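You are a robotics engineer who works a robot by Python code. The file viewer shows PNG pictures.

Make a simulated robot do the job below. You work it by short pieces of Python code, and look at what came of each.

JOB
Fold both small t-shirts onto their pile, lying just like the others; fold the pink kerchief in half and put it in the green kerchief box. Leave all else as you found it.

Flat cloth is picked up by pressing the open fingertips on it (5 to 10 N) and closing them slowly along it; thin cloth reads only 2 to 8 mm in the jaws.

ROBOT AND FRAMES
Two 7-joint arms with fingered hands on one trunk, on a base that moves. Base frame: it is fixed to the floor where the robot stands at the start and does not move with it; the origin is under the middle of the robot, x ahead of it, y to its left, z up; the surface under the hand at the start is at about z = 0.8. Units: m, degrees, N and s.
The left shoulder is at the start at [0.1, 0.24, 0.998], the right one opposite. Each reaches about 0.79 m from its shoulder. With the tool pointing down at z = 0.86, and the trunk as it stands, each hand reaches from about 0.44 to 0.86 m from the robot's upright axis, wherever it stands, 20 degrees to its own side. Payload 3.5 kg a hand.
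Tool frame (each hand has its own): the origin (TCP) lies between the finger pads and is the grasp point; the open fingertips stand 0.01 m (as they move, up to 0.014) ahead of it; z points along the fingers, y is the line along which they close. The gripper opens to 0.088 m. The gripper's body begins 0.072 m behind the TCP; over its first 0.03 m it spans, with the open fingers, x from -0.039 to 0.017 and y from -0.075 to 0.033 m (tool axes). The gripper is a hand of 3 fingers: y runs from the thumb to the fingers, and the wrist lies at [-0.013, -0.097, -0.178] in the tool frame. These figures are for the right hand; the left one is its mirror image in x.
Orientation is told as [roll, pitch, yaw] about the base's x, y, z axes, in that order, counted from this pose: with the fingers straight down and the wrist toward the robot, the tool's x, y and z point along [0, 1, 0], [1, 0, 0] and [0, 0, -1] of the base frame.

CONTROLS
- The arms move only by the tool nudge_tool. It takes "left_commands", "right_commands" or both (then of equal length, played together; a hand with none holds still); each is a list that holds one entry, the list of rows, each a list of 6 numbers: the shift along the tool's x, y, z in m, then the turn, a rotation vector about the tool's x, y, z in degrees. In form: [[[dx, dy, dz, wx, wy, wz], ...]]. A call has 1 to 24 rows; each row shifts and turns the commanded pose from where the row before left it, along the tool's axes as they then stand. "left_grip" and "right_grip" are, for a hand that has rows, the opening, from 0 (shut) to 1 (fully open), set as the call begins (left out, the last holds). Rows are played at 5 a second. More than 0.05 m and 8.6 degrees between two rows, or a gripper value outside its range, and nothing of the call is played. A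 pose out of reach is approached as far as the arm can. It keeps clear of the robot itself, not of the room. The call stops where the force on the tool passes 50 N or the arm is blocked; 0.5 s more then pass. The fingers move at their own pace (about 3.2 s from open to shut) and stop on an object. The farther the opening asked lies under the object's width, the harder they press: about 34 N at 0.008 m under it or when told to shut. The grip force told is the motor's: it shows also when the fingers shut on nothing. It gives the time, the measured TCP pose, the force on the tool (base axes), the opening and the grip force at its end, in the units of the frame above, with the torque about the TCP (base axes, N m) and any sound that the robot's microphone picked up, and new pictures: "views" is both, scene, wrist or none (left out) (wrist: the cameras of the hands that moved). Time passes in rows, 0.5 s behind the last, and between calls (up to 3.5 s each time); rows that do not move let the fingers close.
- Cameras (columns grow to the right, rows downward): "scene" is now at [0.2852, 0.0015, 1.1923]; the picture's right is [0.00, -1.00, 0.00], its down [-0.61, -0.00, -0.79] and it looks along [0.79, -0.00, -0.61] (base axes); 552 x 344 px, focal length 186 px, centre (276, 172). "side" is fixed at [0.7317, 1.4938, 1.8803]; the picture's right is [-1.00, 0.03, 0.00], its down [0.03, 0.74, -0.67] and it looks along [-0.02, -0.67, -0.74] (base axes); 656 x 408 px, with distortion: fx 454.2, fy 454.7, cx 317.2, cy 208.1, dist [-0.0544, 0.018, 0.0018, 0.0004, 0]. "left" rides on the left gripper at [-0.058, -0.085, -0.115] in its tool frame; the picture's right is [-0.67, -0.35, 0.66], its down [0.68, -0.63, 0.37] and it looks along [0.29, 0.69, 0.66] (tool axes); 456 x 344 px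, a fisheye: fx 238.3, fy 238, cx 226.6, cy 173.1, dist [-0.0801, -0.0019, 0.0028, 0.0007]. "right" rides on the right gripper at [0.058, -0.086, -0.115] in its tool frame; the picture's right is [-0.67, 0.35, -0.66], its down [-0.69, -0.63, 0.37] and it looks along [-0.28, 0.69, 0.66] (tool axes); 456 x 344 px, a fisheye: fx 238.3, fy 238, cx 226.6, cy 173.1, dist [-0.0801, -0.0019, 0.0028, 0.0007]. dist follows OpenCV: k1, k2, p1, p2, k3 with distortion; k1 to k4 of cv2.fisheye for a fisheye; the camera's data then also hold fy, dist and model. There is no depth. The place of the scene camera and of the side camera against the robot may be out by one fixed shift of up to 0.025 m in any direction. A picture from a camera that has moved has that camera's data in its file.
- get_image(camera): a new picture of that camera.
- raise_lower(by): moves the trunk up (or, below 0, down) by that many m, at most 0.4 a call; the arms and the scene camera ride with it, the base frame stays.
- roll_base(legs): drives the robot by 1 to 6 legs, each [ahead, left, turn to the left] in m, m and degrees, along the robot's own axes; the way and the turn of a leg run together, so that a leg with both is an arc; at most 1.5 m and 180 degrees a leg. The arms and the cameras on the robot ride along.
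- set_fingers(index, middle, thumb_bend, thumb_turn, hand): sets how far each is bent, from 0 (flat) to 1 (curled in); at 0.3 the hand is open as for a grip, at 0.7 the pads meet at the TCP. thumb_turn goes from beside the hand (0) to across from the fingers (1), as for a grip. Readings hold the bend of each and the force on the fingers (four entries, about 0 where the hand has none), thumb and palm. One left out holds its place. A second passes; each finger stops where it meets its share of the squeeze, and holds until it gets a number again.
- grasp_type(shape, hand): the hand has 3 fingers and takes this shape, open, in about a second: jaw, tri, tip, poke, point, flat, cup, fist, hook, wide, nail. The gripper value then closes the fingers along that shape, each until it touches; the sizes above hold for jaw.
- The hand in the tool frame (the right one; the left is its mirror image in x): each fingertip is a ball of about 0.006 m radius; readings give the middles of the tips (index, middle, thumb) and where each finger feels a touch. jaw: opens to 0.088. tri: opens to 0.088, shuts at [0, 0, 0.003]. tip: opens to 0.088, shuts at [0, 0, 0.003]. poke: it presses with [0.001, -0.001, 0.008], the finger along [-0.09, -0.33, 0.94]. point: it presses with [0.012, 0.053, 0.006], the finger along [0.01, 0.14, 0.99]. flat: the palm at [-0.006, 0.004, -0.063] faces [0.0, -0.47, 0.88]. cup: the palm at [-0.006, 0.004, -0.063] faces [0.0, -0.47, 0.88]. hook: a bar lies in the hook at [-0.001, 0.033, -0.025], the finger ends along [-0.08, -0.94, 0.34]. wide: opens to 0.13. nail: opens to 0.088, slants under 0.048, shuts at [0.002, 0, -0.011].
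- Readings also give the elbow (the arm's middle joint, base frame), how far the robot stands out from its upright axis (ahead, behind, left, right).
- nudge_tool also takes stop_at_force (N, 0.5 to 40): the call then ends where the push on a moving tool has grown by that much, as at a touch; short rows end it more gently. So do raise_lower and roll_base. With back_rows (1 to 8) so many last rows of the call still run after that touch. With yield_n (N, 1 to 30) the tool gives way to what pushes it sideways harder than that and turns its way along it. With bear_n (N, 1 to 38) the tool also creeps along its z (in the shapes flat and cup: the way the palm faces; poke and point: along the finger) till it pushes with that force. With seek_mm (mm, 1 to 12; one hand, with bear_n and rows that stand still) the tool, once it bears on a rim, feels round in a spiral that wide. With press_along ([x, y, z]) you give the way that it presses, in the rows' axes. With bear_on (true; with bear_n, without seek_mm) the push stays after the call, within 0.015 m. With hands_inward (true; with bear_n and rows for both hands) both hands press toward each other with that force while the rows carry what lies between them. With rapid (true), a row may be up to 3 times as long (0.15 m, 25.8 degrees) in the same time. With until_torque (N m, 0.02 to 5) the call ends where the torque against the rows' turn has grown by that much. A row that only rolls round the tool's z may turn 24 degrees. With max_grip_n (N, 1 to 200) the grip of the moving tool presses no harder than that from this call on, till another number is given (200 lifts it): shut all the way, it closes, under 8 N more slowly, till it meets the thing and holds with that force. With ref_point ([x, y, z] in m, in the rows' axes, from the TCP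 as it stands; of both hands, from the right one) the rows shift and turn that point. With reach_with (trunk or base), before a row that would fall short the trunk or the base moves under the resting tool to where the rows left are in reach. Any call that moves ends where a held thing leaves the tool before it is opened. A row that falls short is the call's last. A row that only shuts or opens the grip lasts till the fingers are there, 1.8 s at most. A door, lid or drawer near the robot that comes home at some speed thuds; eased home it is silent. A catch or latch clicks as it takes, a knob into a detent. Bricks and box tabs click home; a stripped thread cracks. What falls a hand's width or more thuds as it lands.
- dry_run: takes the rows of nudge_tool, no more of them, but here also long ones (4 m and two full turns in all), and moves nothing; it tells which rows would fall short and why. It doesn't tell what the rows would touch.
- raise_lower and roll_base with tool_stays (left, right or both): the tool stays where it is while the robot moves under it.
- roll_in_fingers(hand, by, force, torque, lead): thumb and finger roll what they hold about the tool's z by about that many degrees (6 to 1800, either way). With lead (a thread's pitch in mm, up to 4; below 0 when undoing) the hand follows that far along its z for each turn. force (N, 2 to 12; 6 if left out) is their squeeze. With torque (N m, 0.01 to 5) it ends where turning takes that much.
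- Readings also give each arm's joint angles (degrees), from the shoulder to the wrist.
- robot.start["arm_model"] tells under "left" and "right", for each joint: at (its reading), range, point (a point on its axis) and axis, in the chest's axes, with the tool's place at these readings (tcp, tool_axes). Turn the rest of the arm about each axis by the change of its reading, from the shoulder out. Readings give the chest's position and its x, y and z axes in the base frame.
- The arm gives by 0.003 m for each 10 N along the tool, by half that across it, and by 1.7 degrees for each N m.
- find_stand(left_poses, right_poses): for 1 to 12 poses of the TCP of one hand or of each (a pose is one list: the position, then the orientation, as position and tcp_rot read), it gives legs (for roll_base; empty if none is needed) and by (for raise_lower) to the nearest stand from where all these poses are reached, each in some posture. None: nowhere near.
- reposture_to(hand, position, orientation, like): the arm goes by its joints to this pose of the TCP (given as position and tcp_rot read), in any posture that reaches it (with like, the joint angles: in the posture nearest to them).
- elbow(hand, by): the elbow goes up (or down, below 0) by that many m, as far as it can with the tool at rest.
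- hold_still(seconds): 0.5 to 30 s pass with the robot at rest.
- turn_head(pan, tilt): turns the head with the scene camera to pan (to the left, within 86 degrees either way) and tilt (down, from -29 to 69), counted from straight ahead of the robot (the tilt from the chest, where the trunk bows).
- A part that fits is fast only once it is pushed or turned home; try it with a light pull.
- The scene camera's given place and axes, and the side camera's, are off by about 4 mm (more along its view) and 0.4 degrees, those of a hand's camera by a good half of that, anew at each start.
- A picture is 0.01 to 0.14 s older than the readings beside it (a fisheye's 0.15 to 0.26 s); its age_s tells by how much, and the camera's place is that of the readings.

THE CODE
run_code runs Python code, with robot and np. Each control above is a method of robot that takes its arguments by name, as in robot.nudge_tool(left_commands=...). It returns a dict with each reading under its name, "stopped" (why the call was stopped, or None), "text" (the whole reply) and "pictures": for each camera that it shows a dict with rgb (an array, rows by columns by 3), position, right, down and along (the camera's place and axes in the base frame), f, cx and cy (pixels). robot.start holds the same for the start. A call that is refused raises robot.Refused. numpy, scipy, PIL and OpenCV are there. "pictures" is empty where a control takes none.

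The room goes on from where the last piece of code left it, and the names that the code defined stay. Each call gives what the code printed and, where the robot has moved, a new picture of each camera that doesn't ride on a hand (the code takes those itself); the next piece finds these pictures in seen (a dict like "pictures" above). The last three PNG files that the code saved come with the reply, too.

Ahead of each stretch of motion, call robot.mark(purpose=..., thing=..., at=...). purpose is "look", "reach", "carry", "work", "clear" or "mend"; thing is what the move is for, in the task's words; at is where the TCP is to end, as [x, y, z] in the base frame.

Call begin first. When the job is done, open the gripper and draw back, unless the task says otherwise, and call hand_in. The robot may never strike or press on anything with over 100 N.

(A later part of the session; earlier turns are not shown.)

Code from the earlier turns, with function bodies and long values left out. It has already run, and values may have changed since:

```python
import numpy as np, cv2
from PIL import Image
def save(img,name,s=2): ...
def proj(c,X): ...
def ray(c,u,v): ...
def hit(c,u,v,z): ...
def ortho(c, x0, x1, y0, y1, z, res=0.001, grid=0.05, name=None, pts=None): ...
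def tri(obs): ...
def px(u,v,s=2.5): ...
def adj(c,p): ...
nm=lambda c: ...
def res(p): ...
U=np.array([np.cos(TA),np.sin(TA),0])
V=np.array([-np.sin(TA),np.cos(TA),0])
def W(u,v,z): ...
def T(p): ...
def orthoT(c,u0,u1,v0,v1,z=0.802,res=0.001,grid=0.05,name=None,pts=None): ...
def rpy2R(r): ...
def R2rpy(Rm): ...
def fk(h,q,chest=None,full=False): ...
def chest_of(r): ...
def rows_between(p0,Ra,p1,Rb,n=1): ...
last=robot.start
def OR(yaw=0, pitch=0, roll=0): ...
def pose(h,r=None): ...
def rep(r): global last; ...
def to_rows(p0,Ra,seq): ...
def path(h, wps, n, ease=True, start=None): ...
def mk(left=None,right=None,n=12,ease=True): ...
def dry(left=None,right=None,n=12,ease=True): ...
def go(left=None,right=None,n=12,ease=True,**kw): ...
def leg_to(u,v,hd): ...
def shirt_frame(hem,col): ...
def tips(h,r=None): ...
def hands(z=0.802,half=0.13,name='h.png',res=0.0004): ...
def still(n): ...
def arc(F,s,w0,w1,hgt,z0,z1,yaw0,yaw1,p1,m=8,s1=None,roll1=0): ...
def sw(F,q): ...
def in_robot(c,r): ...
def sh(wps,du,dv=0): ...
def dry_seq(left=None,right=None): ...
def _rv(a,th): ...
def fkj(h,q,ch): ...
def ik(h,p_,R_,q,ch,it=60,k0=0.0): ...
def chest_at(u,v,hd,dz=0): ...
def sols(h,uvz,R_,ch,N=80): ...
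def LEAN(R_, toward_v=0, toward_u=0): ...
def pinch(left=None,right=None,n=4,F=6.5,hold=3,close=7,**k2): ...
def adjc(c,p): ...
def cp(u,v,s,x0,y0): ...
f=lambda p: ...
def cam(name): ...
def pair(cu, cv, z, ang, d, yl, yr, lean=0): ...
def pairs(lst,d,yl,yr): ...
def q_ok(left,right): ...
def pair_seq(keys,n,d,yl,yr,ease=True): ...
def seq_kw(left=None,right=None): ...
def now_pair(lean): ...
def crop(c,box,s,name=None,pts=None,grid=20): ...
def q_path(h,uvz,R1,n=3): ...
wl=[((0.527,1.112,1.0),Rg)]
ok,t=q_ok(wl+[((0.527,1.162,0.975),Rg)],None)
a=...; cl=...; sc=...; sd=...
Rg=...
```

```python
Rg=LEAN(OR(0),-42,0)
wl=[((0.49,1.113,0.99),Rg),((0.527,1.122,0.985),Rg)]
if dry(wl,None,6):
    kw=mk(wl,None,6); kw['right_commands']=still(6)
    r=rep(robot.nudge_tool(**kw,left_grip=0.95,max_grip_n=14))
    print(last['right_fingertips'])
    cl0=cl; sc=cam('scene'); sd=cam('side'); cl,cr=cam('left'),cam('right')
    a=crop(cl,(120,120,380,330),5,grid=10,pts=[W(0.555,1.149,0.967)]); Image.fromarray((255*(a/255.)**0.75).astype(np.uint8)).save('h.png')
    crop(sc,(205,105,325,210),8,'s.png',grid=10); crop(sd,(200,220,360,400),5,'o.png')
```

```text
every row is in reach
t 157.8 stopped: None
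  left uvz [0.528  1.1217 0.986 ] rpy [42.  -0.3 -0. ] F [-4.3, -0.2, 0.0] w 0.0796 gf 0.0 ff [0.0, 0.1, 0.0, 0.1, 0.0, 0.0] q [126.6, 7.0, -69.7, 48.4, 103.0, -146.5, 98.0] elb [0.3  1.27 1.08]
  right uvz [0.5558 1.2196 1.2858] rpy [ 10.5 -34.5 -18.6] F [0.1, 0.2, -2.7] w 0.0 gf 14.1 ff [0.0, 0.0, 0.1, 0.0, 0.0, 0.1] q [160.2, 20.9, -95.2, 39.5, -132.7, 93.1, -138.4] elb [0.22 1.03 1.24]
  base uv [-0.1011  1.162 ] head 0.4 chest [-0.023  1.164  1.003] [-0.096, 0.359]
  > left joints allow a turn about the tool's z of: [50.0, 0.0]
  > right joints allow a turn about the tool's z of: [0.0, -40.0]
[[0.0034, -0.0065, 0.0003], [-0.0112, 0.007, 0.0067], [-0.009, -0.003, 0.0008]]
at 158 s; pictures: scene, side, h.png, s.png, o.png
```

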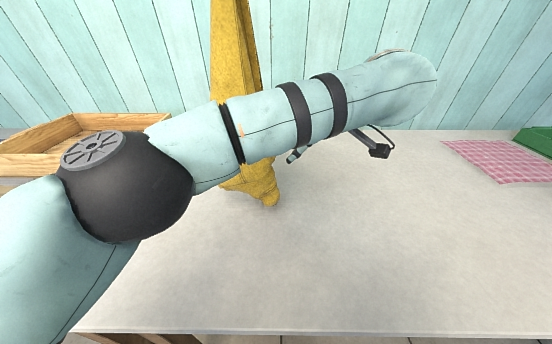

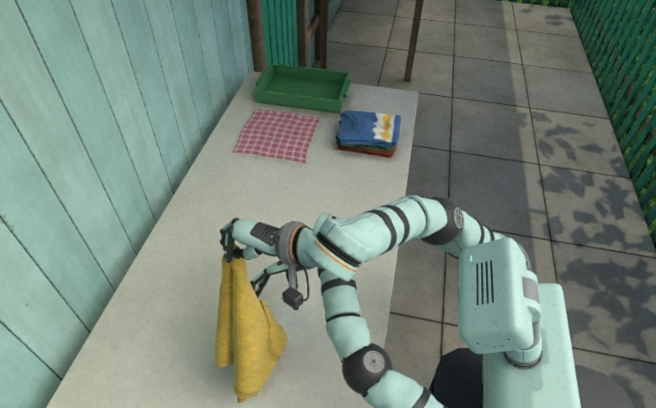

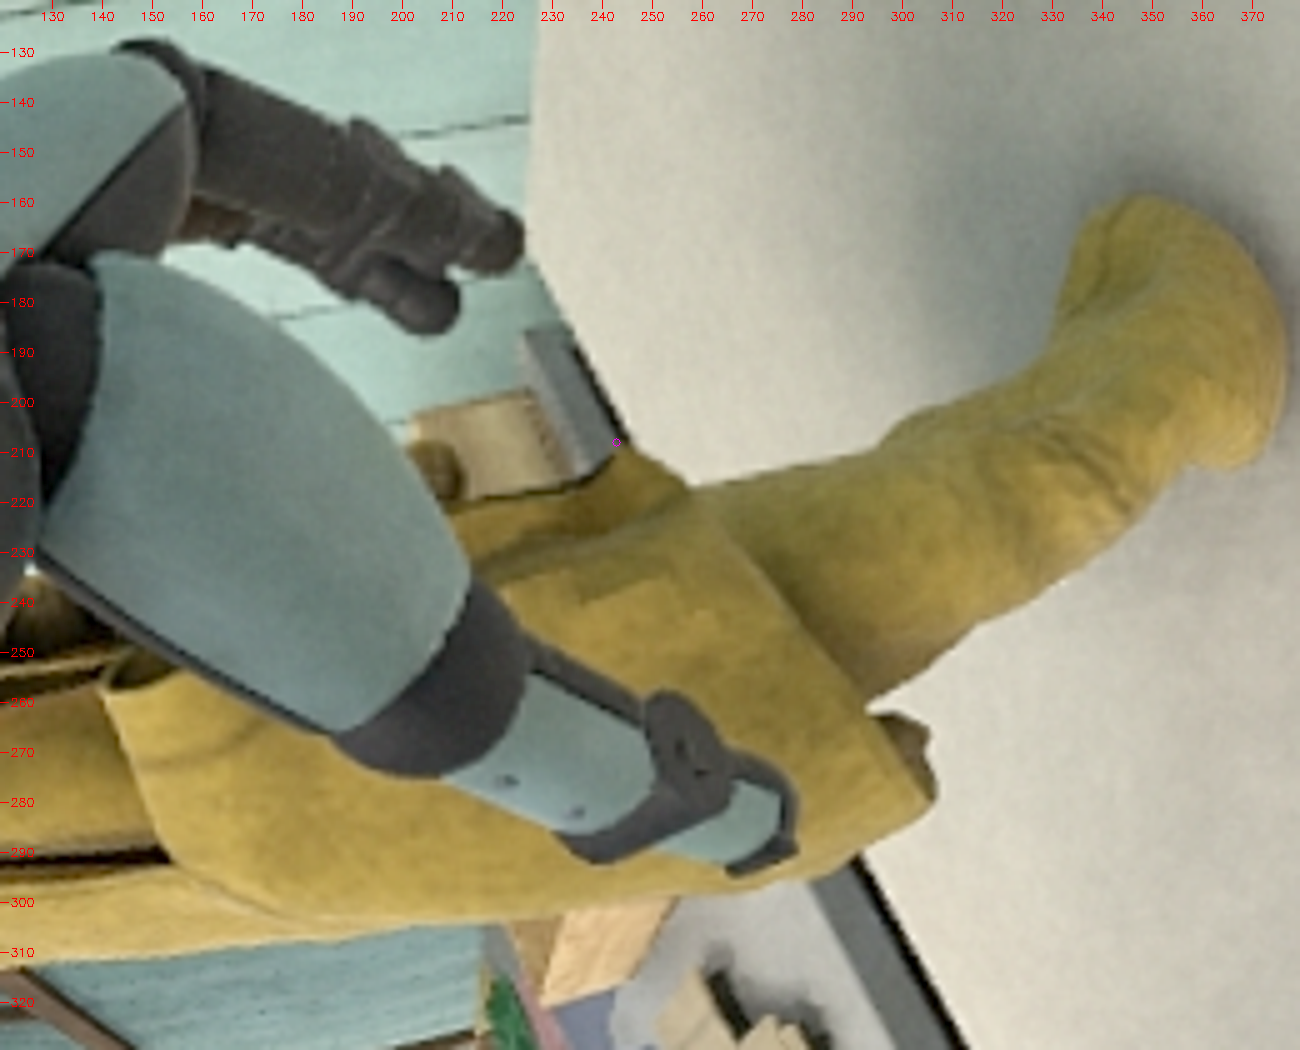

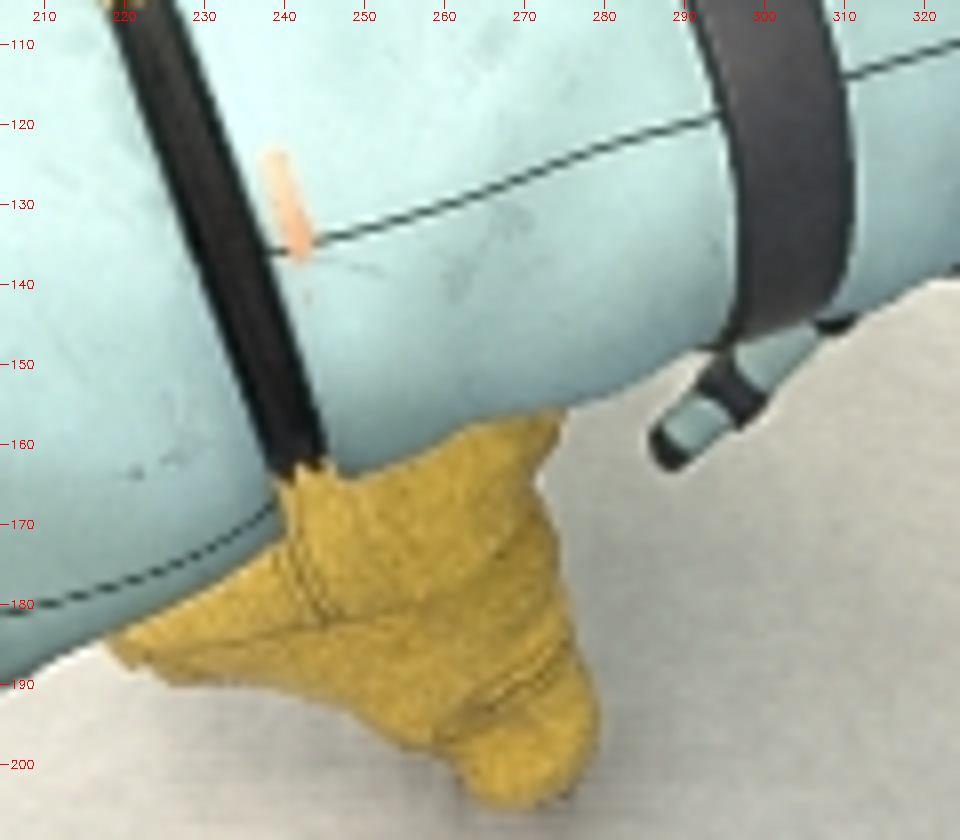

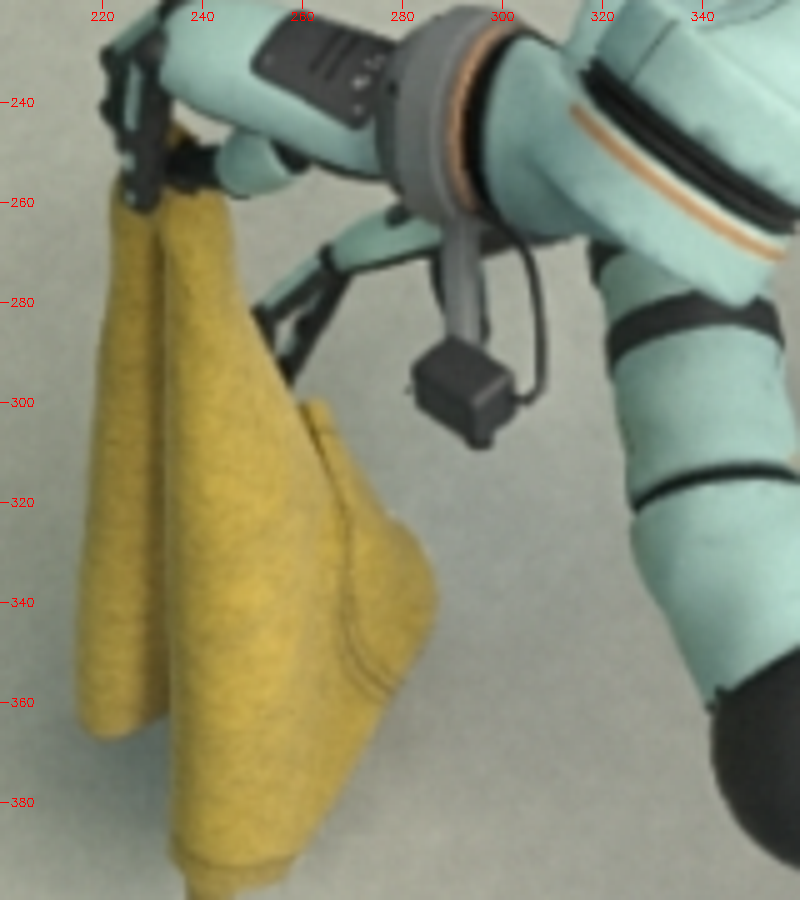

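```python
a=crop(sc,(200,0,290,110),8,grid=10); b=crop(cl,(20,190,230,320),6.77,grid=10); b=(255*(b/255.)**0.7).astype(np.uint8)
Image.fromarray(a).save('s.png'); Image.fromarray(b).save('h.png')
for uv in((143,251),(125,255),(100,258),(220,238),(145,255),(205,210)):
    d=ray(cl,*uv); o=[]
    for v in(1.15,1.17,1.19,1.21,1.24):
        X=cl['position']+d*(v-cl['position']@V)/(d@V); o.append((T(X).round(3).tolist(),proj(sc,X).round(0).tolist()))
    print(uv,o)
```

```text
(143, 251) [([0.537, 1.15, 1.053], [275.0, 115.0]), ([0.549, 1.17, 1.055], [265.0, 111.0]), ([0.562, 1.19, 1.058], [256.0, 107.0]), ([0.575, 1.21, 1.061], [246.0, 104.0]), ([0.594, 1.24, 1.065], [233.0, 99.0])]
(125, 255) [([0.536, 1.15, 1.067], [275.0, 107.0]), ([0.549, 1.17, 1.072], [265.0, 102.0]), ([0.561, 1.19, 1.077], [255.0, 98.0]), ([0.574, 1.21, 1.081], [245.0, 93.0]), ([0.593, 1.24, 1.089], [232.0, 87.0])]
(100, 258) [([0.537, 1.15, 1.088], [275.0, 95.0]), ([0.549, 1.17, 1.096], [264.0, 89.0]), ([0.562, 1.19, 1.104], [254.0, 83.0]), ([0.575, 1.21, 1.111], [244.0, 77.0]), ([0.594, 1.24, 1.123], [229.0, 68.0])]
(220, 238) [([0.533, 1.15, 0.994], [275.0, 142.0]), ([0.546, 1.17, 0.989], [266.0, 141.0]), ([0.558, 1.19, 0.984], [258.0, 141.0]), ([0.57, 1.21, 0.979], [250.0, 140.0]), ([0.588, 1.24, 0.972], [238.0, 139.0])]
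(145, 255) [([0.533, 1.15, 1.052], [275.0, 116.0]), ([0.545, 1.17, 1.054], [265.0, 112.0]), ([0.557, 1.19, 1.057], [255.0, 109.0]), ([0.57, 1.21, 1.06], [246.0, 105.0]), ([0.588, 1.24, 1.064], [233.0, 100.0])]
(205, 210) [([0.563, 1.15, 0.997], [276.0, 135.0]), ([0.579, 1.17, 0.992], [267.0, 133.0]), ([0.595, 1.19, 0.988], [259.0, 132.0]), ([0.612, 1.21, 0.983], [252.0, 131.0]), ([0.636, 1.24, 0.976], [241.0, 129.0])]
at 158 s; pictures: s.png, h.png
```

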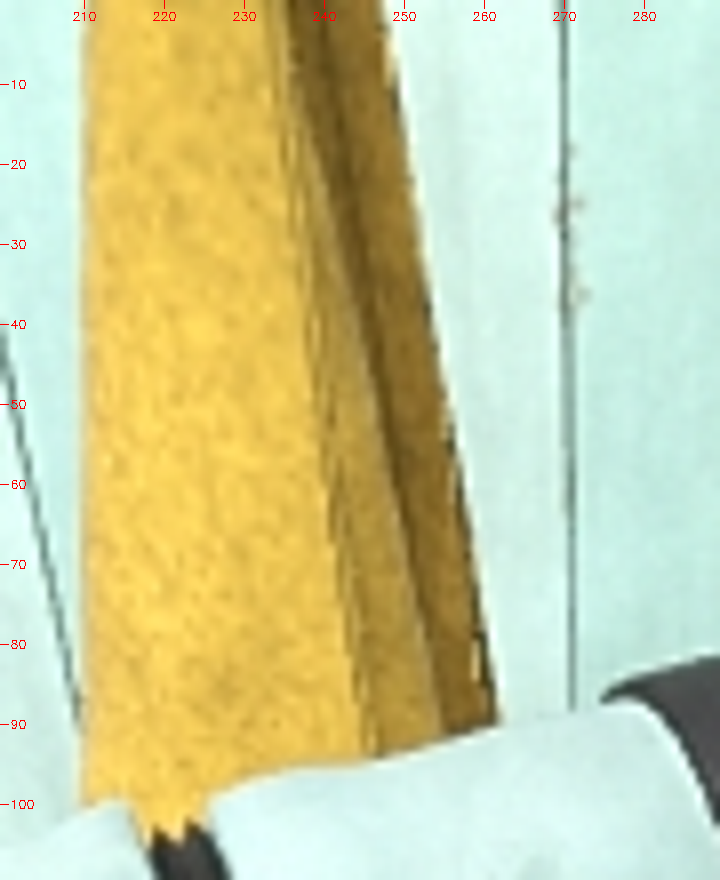

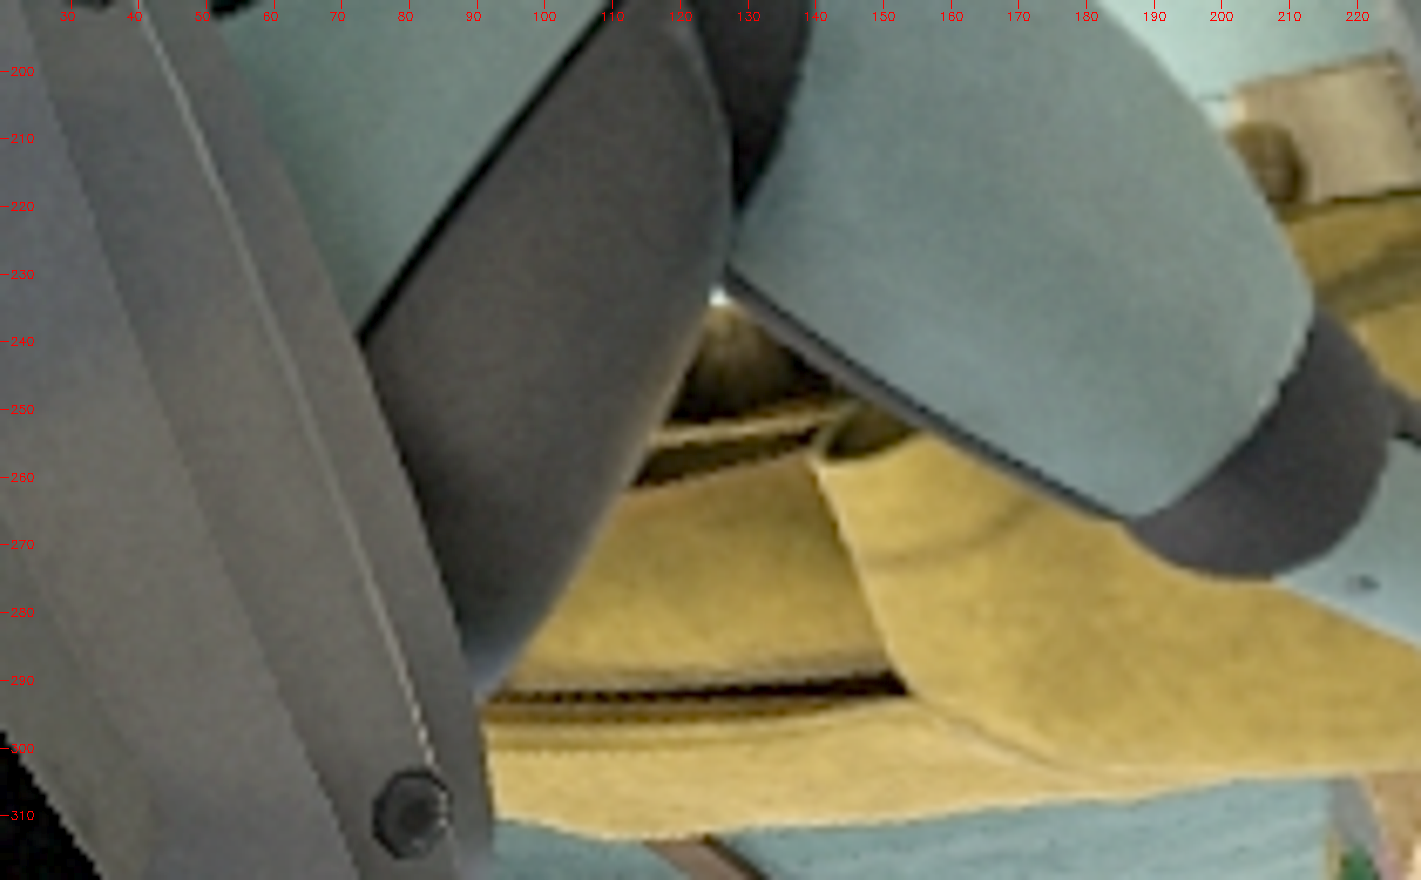

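```python
r=go([((0.528,1.152,0.966),Rg)],None,4)
kw=mk([((0.518,1.153,0.966),Rg)],None,10,False); kw['left_commands'][0]+=still(5)[0]
r=rep(robot.nudge_tool(**kw,left_grip=0,max_grip_n=14))
print(last['left_fingertips'],last['right_fingertips'])
sc=cam('scene'); sd=cam('side'); cl,cr=cam('left'),cam('right')
a=crop(cl,(100,110,380,330),5,grid=10); Image.fromarray((255*(a/255.)**0.75).astype(np.uint8)).save('h.png')
crop(sc,(195,85,325,215),8,'s.png',grid=10); crop(sd,(200,220,360,400),5,'o.png');
```

```text
t 160.3 stopped: None
  left uvz [0.5271 1.1517 0.9662] rpy [42.   0.2 -0.2] F [-2.9, -1.5, 1.2] w 0.0796 gf 0.1 ff [0.1, 0.0, 0.0, 0.1, 0.0, 0.0] q [126.5, 15.4, -78.8, 60.9, 110.5, -142.9, 102.8] elb [0.31 1.31 1.09]
  right uvz [0.556  1.2198 1.2855] rpy [ 10.5 -34.5 -18.6] F [-0.6, 0.1, -2.4] w 0.0 gf 14.2 ff [0.0, 0.1, 0.0, 0.0, 0.1, 0.0] q [160.1, 21.0, -95.2, 39.8, -132.8, 93.1, -138.2] elb [0.22 1.03 1.24]
  base uv [-0.1011  1.162 ] head 0.4 chest [-0.023  1.164  1.004] [-0.096, 0.359]
  > left joints allow a turn about the tool's z of: [80.0, -20.0]
t 163.8 stopped: None
  left uvz [0.5179 1.1534 0.9665] rpy [42.1 -0.3  0.3] F [-5.4, -1.1, -1.1] w 0.0 gf 14.0 ff [0.0, 0.1, 0.0, 0.0, 0.0, 0.1] q [127.7, 16.6, -80.8, 64.2, 114.4, -144.3, 107.0] elb [0.31 1.31 1.1 ]
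  right uvz [0.556  1.2199 1.2855] rpy [ 10.5 -34.5 -18.6] F [-0.5, 0.1, -2.4] w 0.0 gf 14.7 ff [0.0, 0.0, 0.0, 0.0, 0.1, 0.0] q [160.1, 21.0, -95.2, 39.8, -132.8, 93.1, -138.2] elb [0.22 1.03 1.24]
  base uv [-0.1011  1.162 ] head 0.4 chest [-0.023  1.164  1.004] [-0.096, 0.359]
  > left joints allow a turn about the tool's z of: [80.0, -20.0]
[[-0.0048, 0.0019, 0.0025], [0.0093, 0.0005, 0.0051], [-0.0006, -0.005, 0.0034]] [[0.0034, -0.0065, 0.0003], [-0.0112, 0.007, 0.0067], [-0.009, -0.003, 0.0008]]
at 164 s; pictures: scene, side, h.png, s.png, o.png
```

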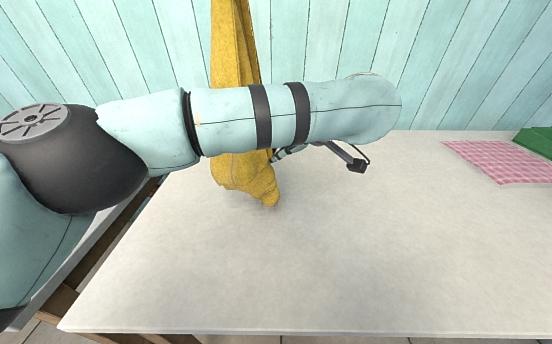

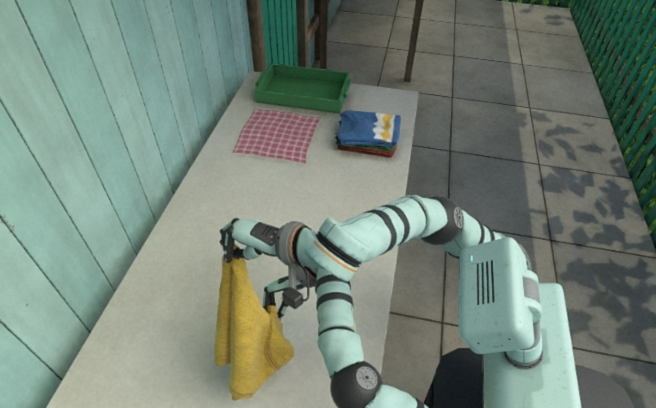

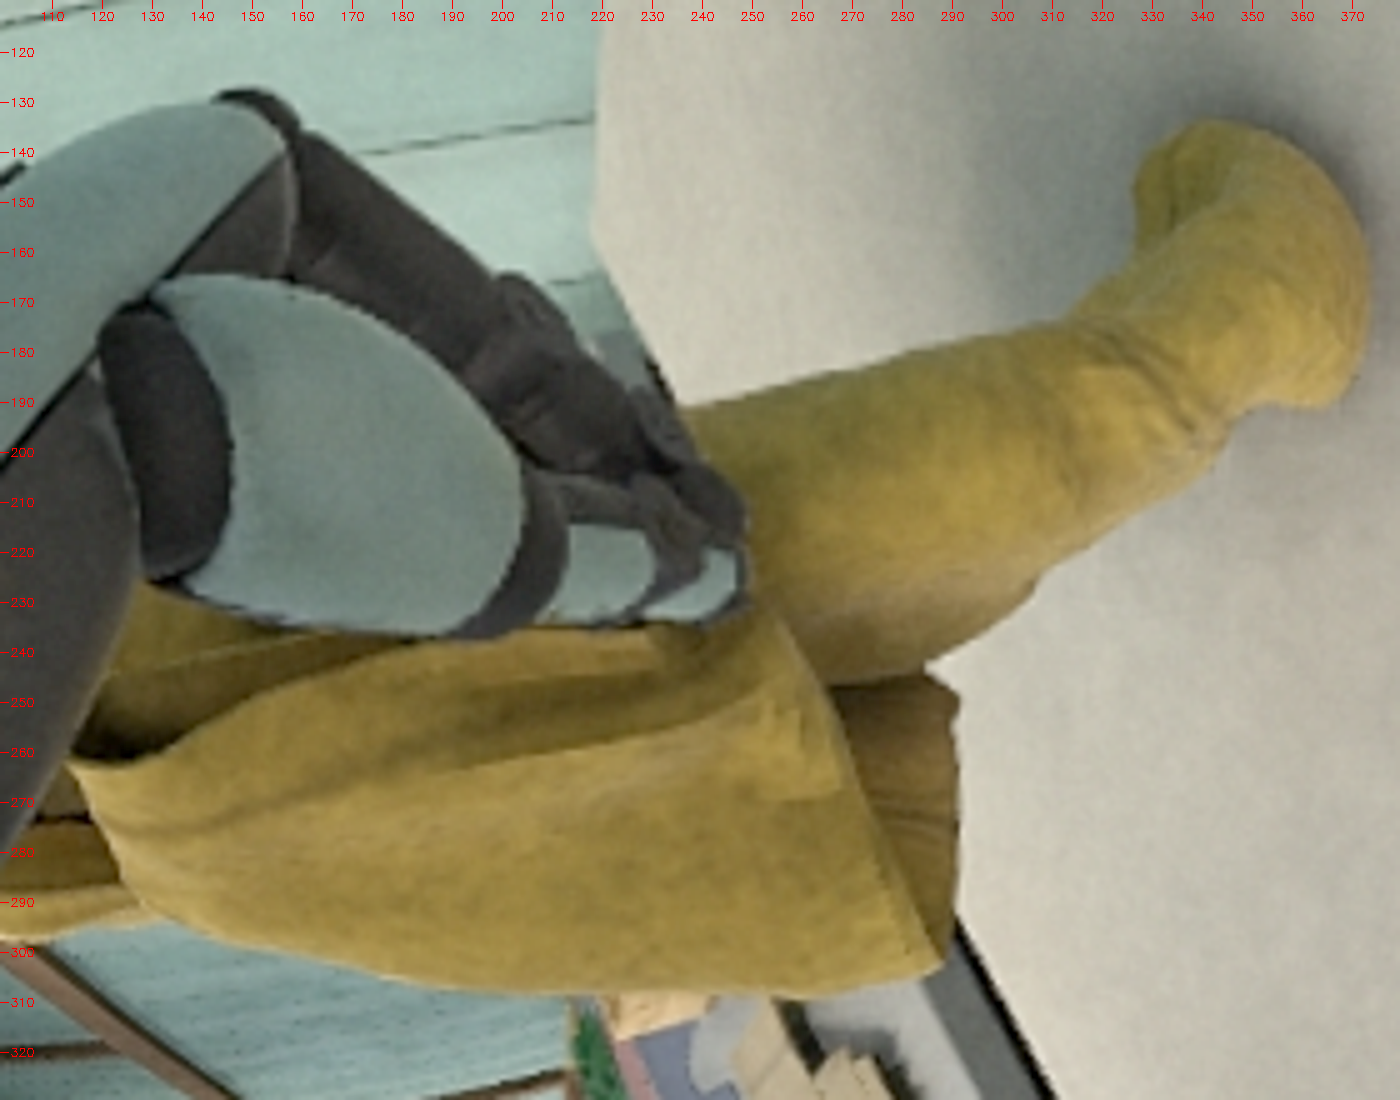

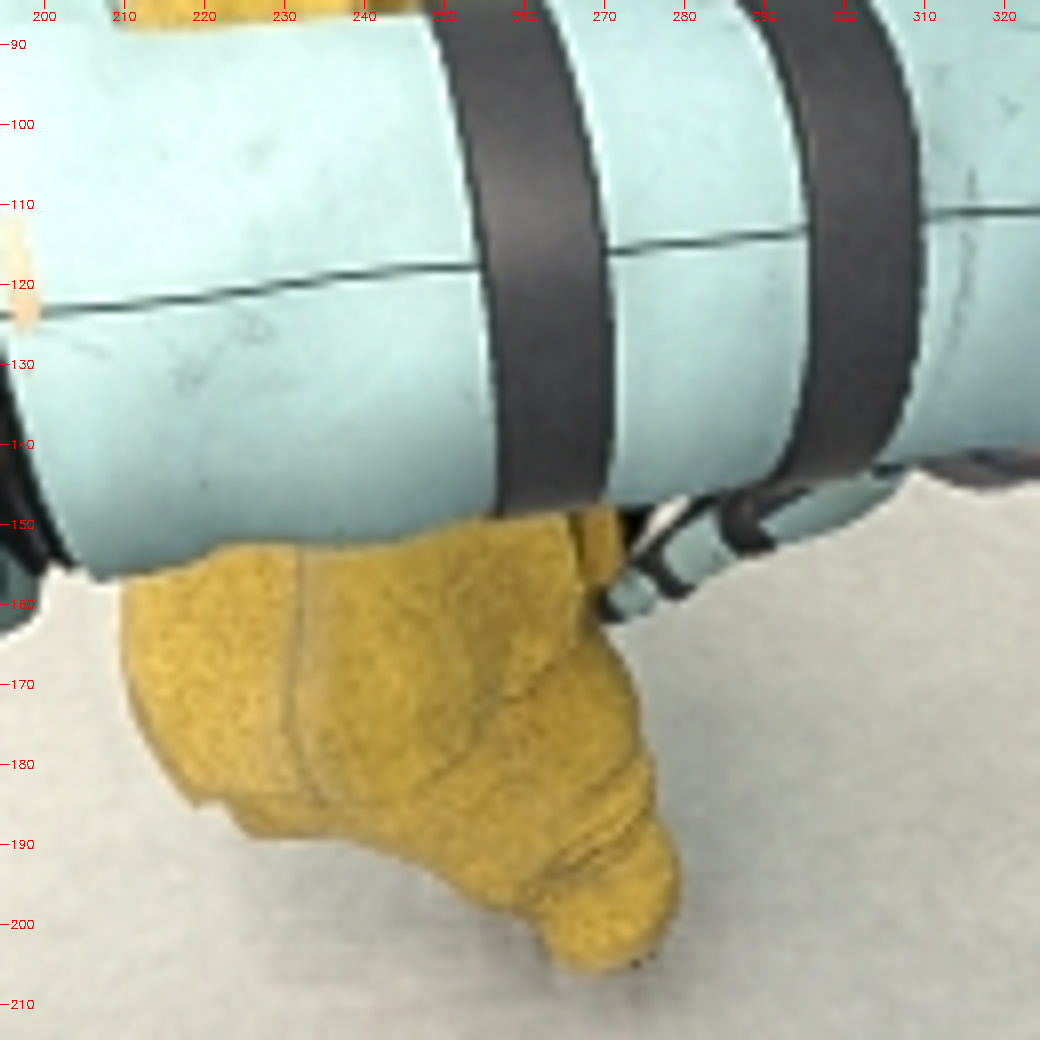

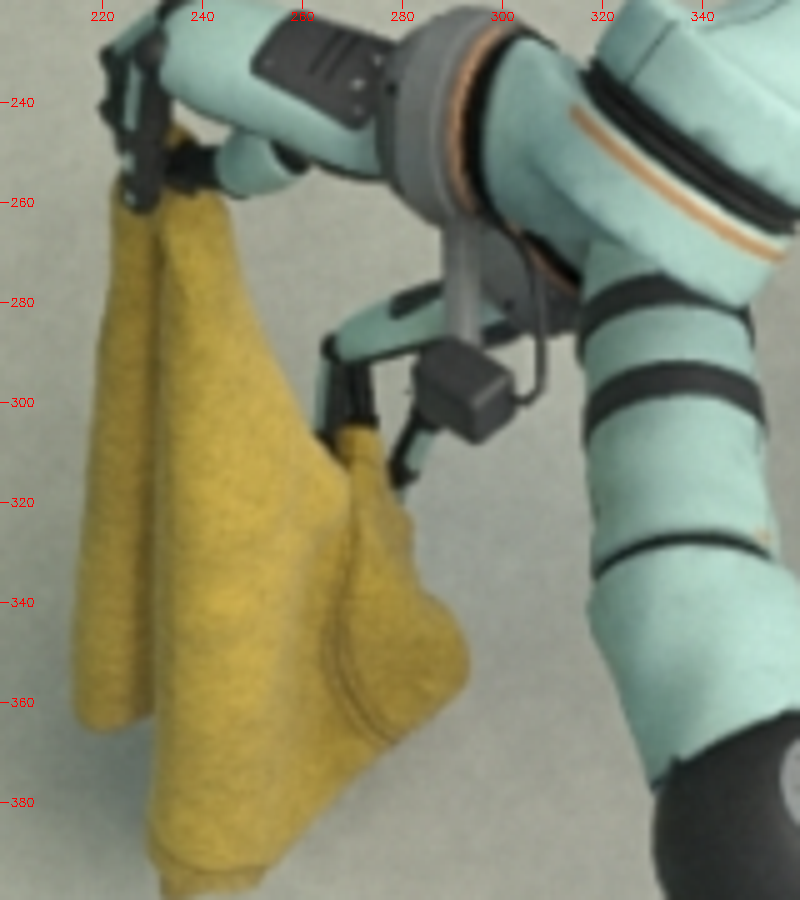

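```python
import inspect
cl,cr=cam('left'),cam('right'); cs=cam('side'); cc=cam('scene')
Image.fromarray(cv2.resize(np.hstack([cl['rgb'],cr['rgb']]),None,fx=1.7,fy=1.7,interpolation=cv2.INTER_CUBIC)).save('h.png')
Image.fromarray(cv2.resize(cc['rgb'],None,fx=2.5,fy=2.5,interpolation=cv2.INTER_CUBIC)).save('sc.png')
print(proj(cs,np.array([W(0.55,1.2,1.28),W(0.55,1.2,0.8)])))
Image.fromarray(cv2.resize(cs['rgb'],None,fx=2.2,fy=2.2,interpolation=cv2.INTER_CUBIC)).save('si.png')
rep(last)
print(T(tips('left')).round(4),T(tips('right')).round(4))
print(last['text'])
```

```text
[[237.59106395 245.20837028]
 [263.09203684 363.7245786 ]]
t 163.8 stopped: None
  left uvz [0.5179 1.1534 0.9665] rpy [42.1 -0.3  0.3] F [-5.4, -1.1, -1.1] w 0.0 gf 14.0 ff [0.0, 0.1, 0.0, 0.0, 0.0, 0.1] q [127.7, 16.6, -80.8, 64.2, 114.4, -144.3, 107.0] elb [0.31 1.31 1.1 ]
  right uvz [0.556  1.2199 1.2855] rpy [ 10.5 -34.5 -18.6] F [-0.5, 0.1, -2.4] w 0.0 gf 14.7 ff [0.0, 0.0, 0.0, 0.0, 0.1, 0.0] q [160.1, 21.0, -95.2, 39.8, -132.8, 93.1, -138.2] elb [0.22 1.03 1.24]
  base uv [-0.1011  1.162 ] head 0.4 chest [-0.023  1.164  1.004] [-0.096, 0.359]
  > left joints allow a turn about the tool's z of: [80.0, -20.0]
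[[0.5198 1.1516 0.9614]
 [0.5183 1.1638 0.969 ]
 [0.5129 1.1553 0.9635]] [[0.5519 1.2249 1.2821]
 [0.563  1.2072 1.2824]
 [0.5522 1.212  1.2818]]
time_s: 163.8
left_position: [0.7988, 0.9801, 0.9665]
left_tcp_rot: [42.1, -0.3, -14.7]
left_force: [-5.4, -1.1, -1.1]
left_mean force: [-5.6, -0.91, -1.11]
left_wrist_torque: [0.26, -0.51, -0.16]
left_width: 0.0
left_gripper_force: 14.0
left_shape: jaw
left_bend: [0.7, 0.71, 0.7, 1.0]
left_finger forces: [0.0, 0.1, 0.0, 0.0, 0.0, 0.1]
left_fingertips: [[-0.0048, 0.0019, 0.0025], [0.0093, 0.0005, 0.0051], [-0.0006, -0.005, 0.0034]]
left_joint angles: [127.7, 16.6, -80.8, 64.2, 114.4, -144.3, 107.0]
left_elbow: [0.64, 1.186, 1.099]
right_position: [0.8528, 1.0344, 1.2855]
right_tcp_rot: [10.5, -34.5, -33.6]
right_force: [-0.5, 0.1, -2.4]
right_mean force: [-0.54, 0.11, -2.36]
right_wrist_torque: [-0.17, -0.15, 0.06]
right_width: 0.0
right_gripper_force: 14.7
right_shape: jaw
right_bend: [0.74, 0.66, 0.7, 1.0]
right_finger forces: [0.0, 0.0, 0.0, 0.0, 0.1, 0.0]
right_fingertips: [[0.0034, -0.0065, 0.0003], [-0.0112, 0.007, 0.0067], [-0.009, -0.003, 0.0008]]
right_joint angles: [160.1, 21.0, -95.2, 39.8, -132.8, 93.1, -138.2]
right_elbow: [0.475, 0.937, 1.243]
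left joints allow a turn about the tool's z of: [80.0, -20.0]
trunk travel left (down, up): [-0.096, 0.359]
robot x, y, heading: [0.2031, 1.1486, -14.6]
stands out: [0.67, 0.24, 0.3, 0.3]
chest position: [0.2785, 1.1301, 1.0042]
chest axes: [[0.9113, -0.2394, -0.3351], [0.2541, 0.9672, 0.0001], [0.3241, -0.0852, 0.9422]]
head pan, tilt: [0.0, 18.4]
at 164 s; pictures: h.png, sc.png, si.png
```

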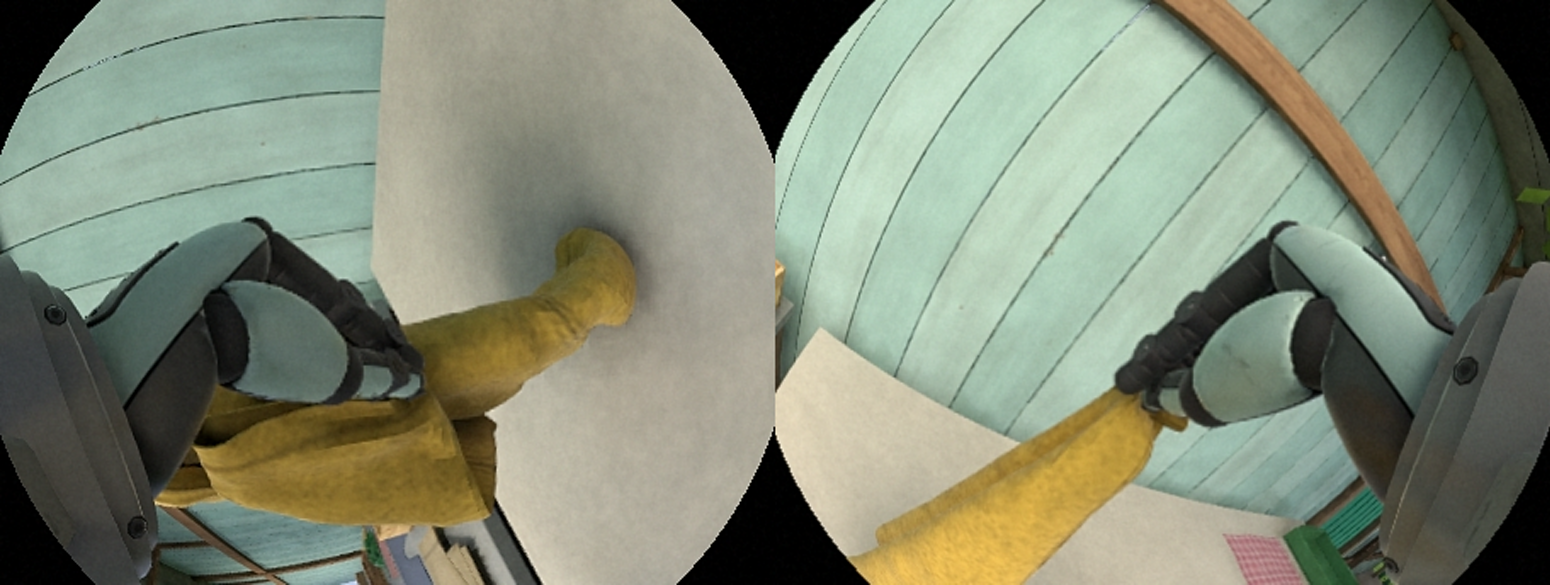

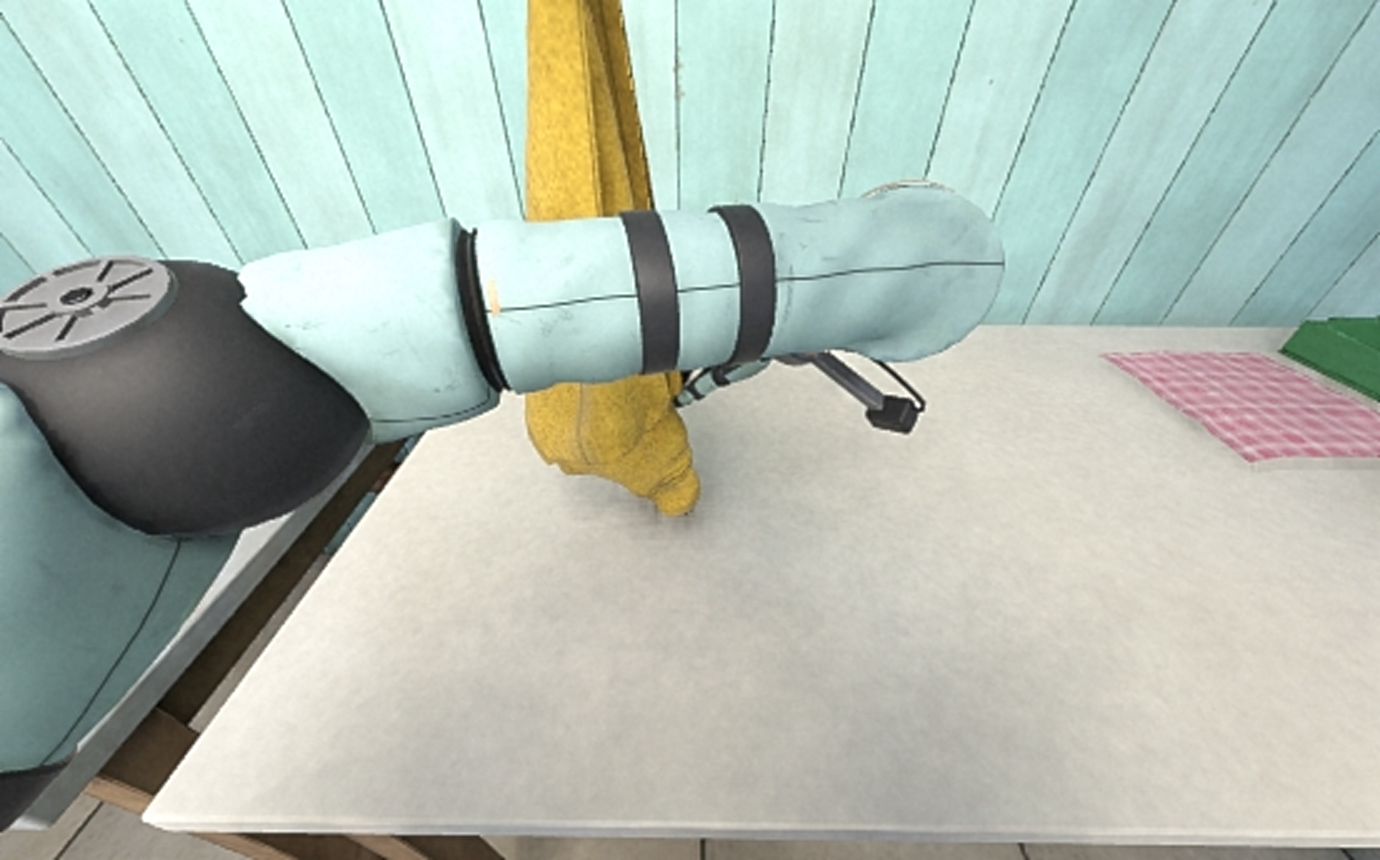

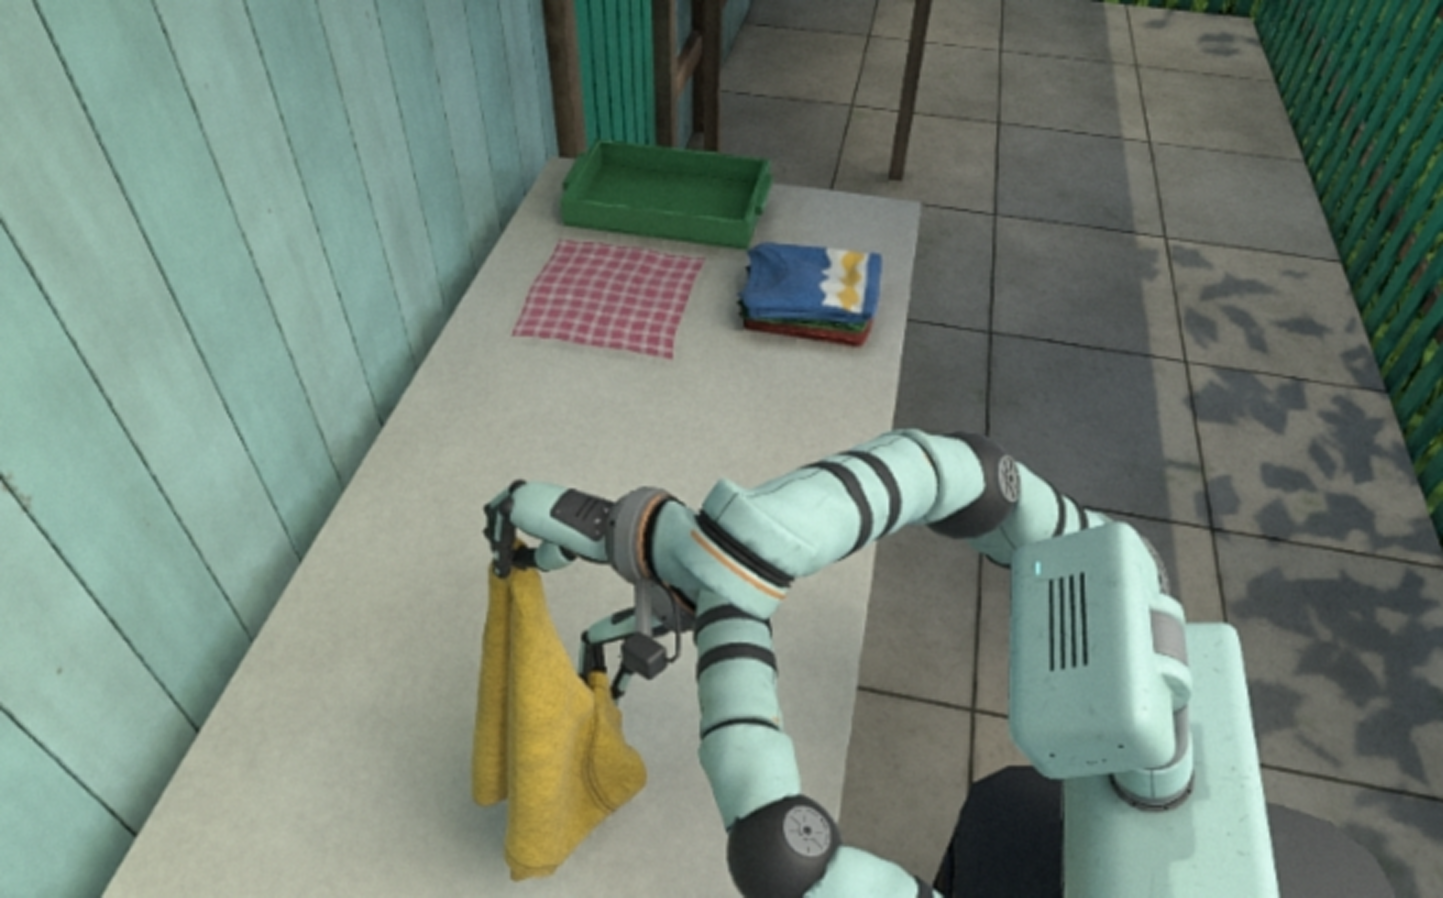

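```python
robot.mark(purpose='mend',thing='yellow t-shirt',at=[float(x) for x in W(0.475,1.16,1.01)])
Rg=pose('left')[1]
print(q_ok([((0.475,1.16,1.01),LEAN(OR(0),-38,0))],None))
r=go(left=[((0.475,1.16,1.01),LEAN(OR(0),-38,0))],n=4)
cl=cam('left'); cs=cam('side'); cc=cam('scene')
Image.fromarray(cv2.resize(cl['rgb'],None,fx=2.7,fy=2.7,interpolation=cv2.INTER_CUBIC)).save('h.png')
crop(cs,(190,200,400,408),5,'si.png',pts=tips('left'))
crop(cc,(170,0,400,230),4,'sc.png',pts=tips('left'))
```

```text
(True, 'every row is in reach')
t 165.6 stopped: None
  left uvz [0.4745 1.1608 1.0098] rpy [37.7  0.  -0.4] F [-3.4, -0.2, -1.3] w 0.0 gf 13.5 ff [0.0, 0.0, 0.0, 0.0, 0.0, 0.0] q [137.9, 24.8, -85.6, 77.0, 128.6, -142.0, 113.9] elb [0.29 1.34 1.16]
  right uvz [0.5563 1.22   1.2853] rpy [ 10.5 -34.5 -18.6] F [-0.4, 1.0, -1.0] w 0.0 gf 14.6 ff [0.0, 0.0, 0.0, 0.0, 0.1, 0.0] q [160.1, 20.9, -95.2, 39.5, -132.7, 93.1, -138.3] elb [0.22 1.03 1.24]
  base uv [-0.1011  1.162 ] head 0.4 chest [-0.023  1.164  1.004] [-0.096, 0.359]
  > left joints allow a turn about the tool's z of: [100.0, -30.0]
at 166 s; pictures: scene, side, h.png, si.png, sc.png
```

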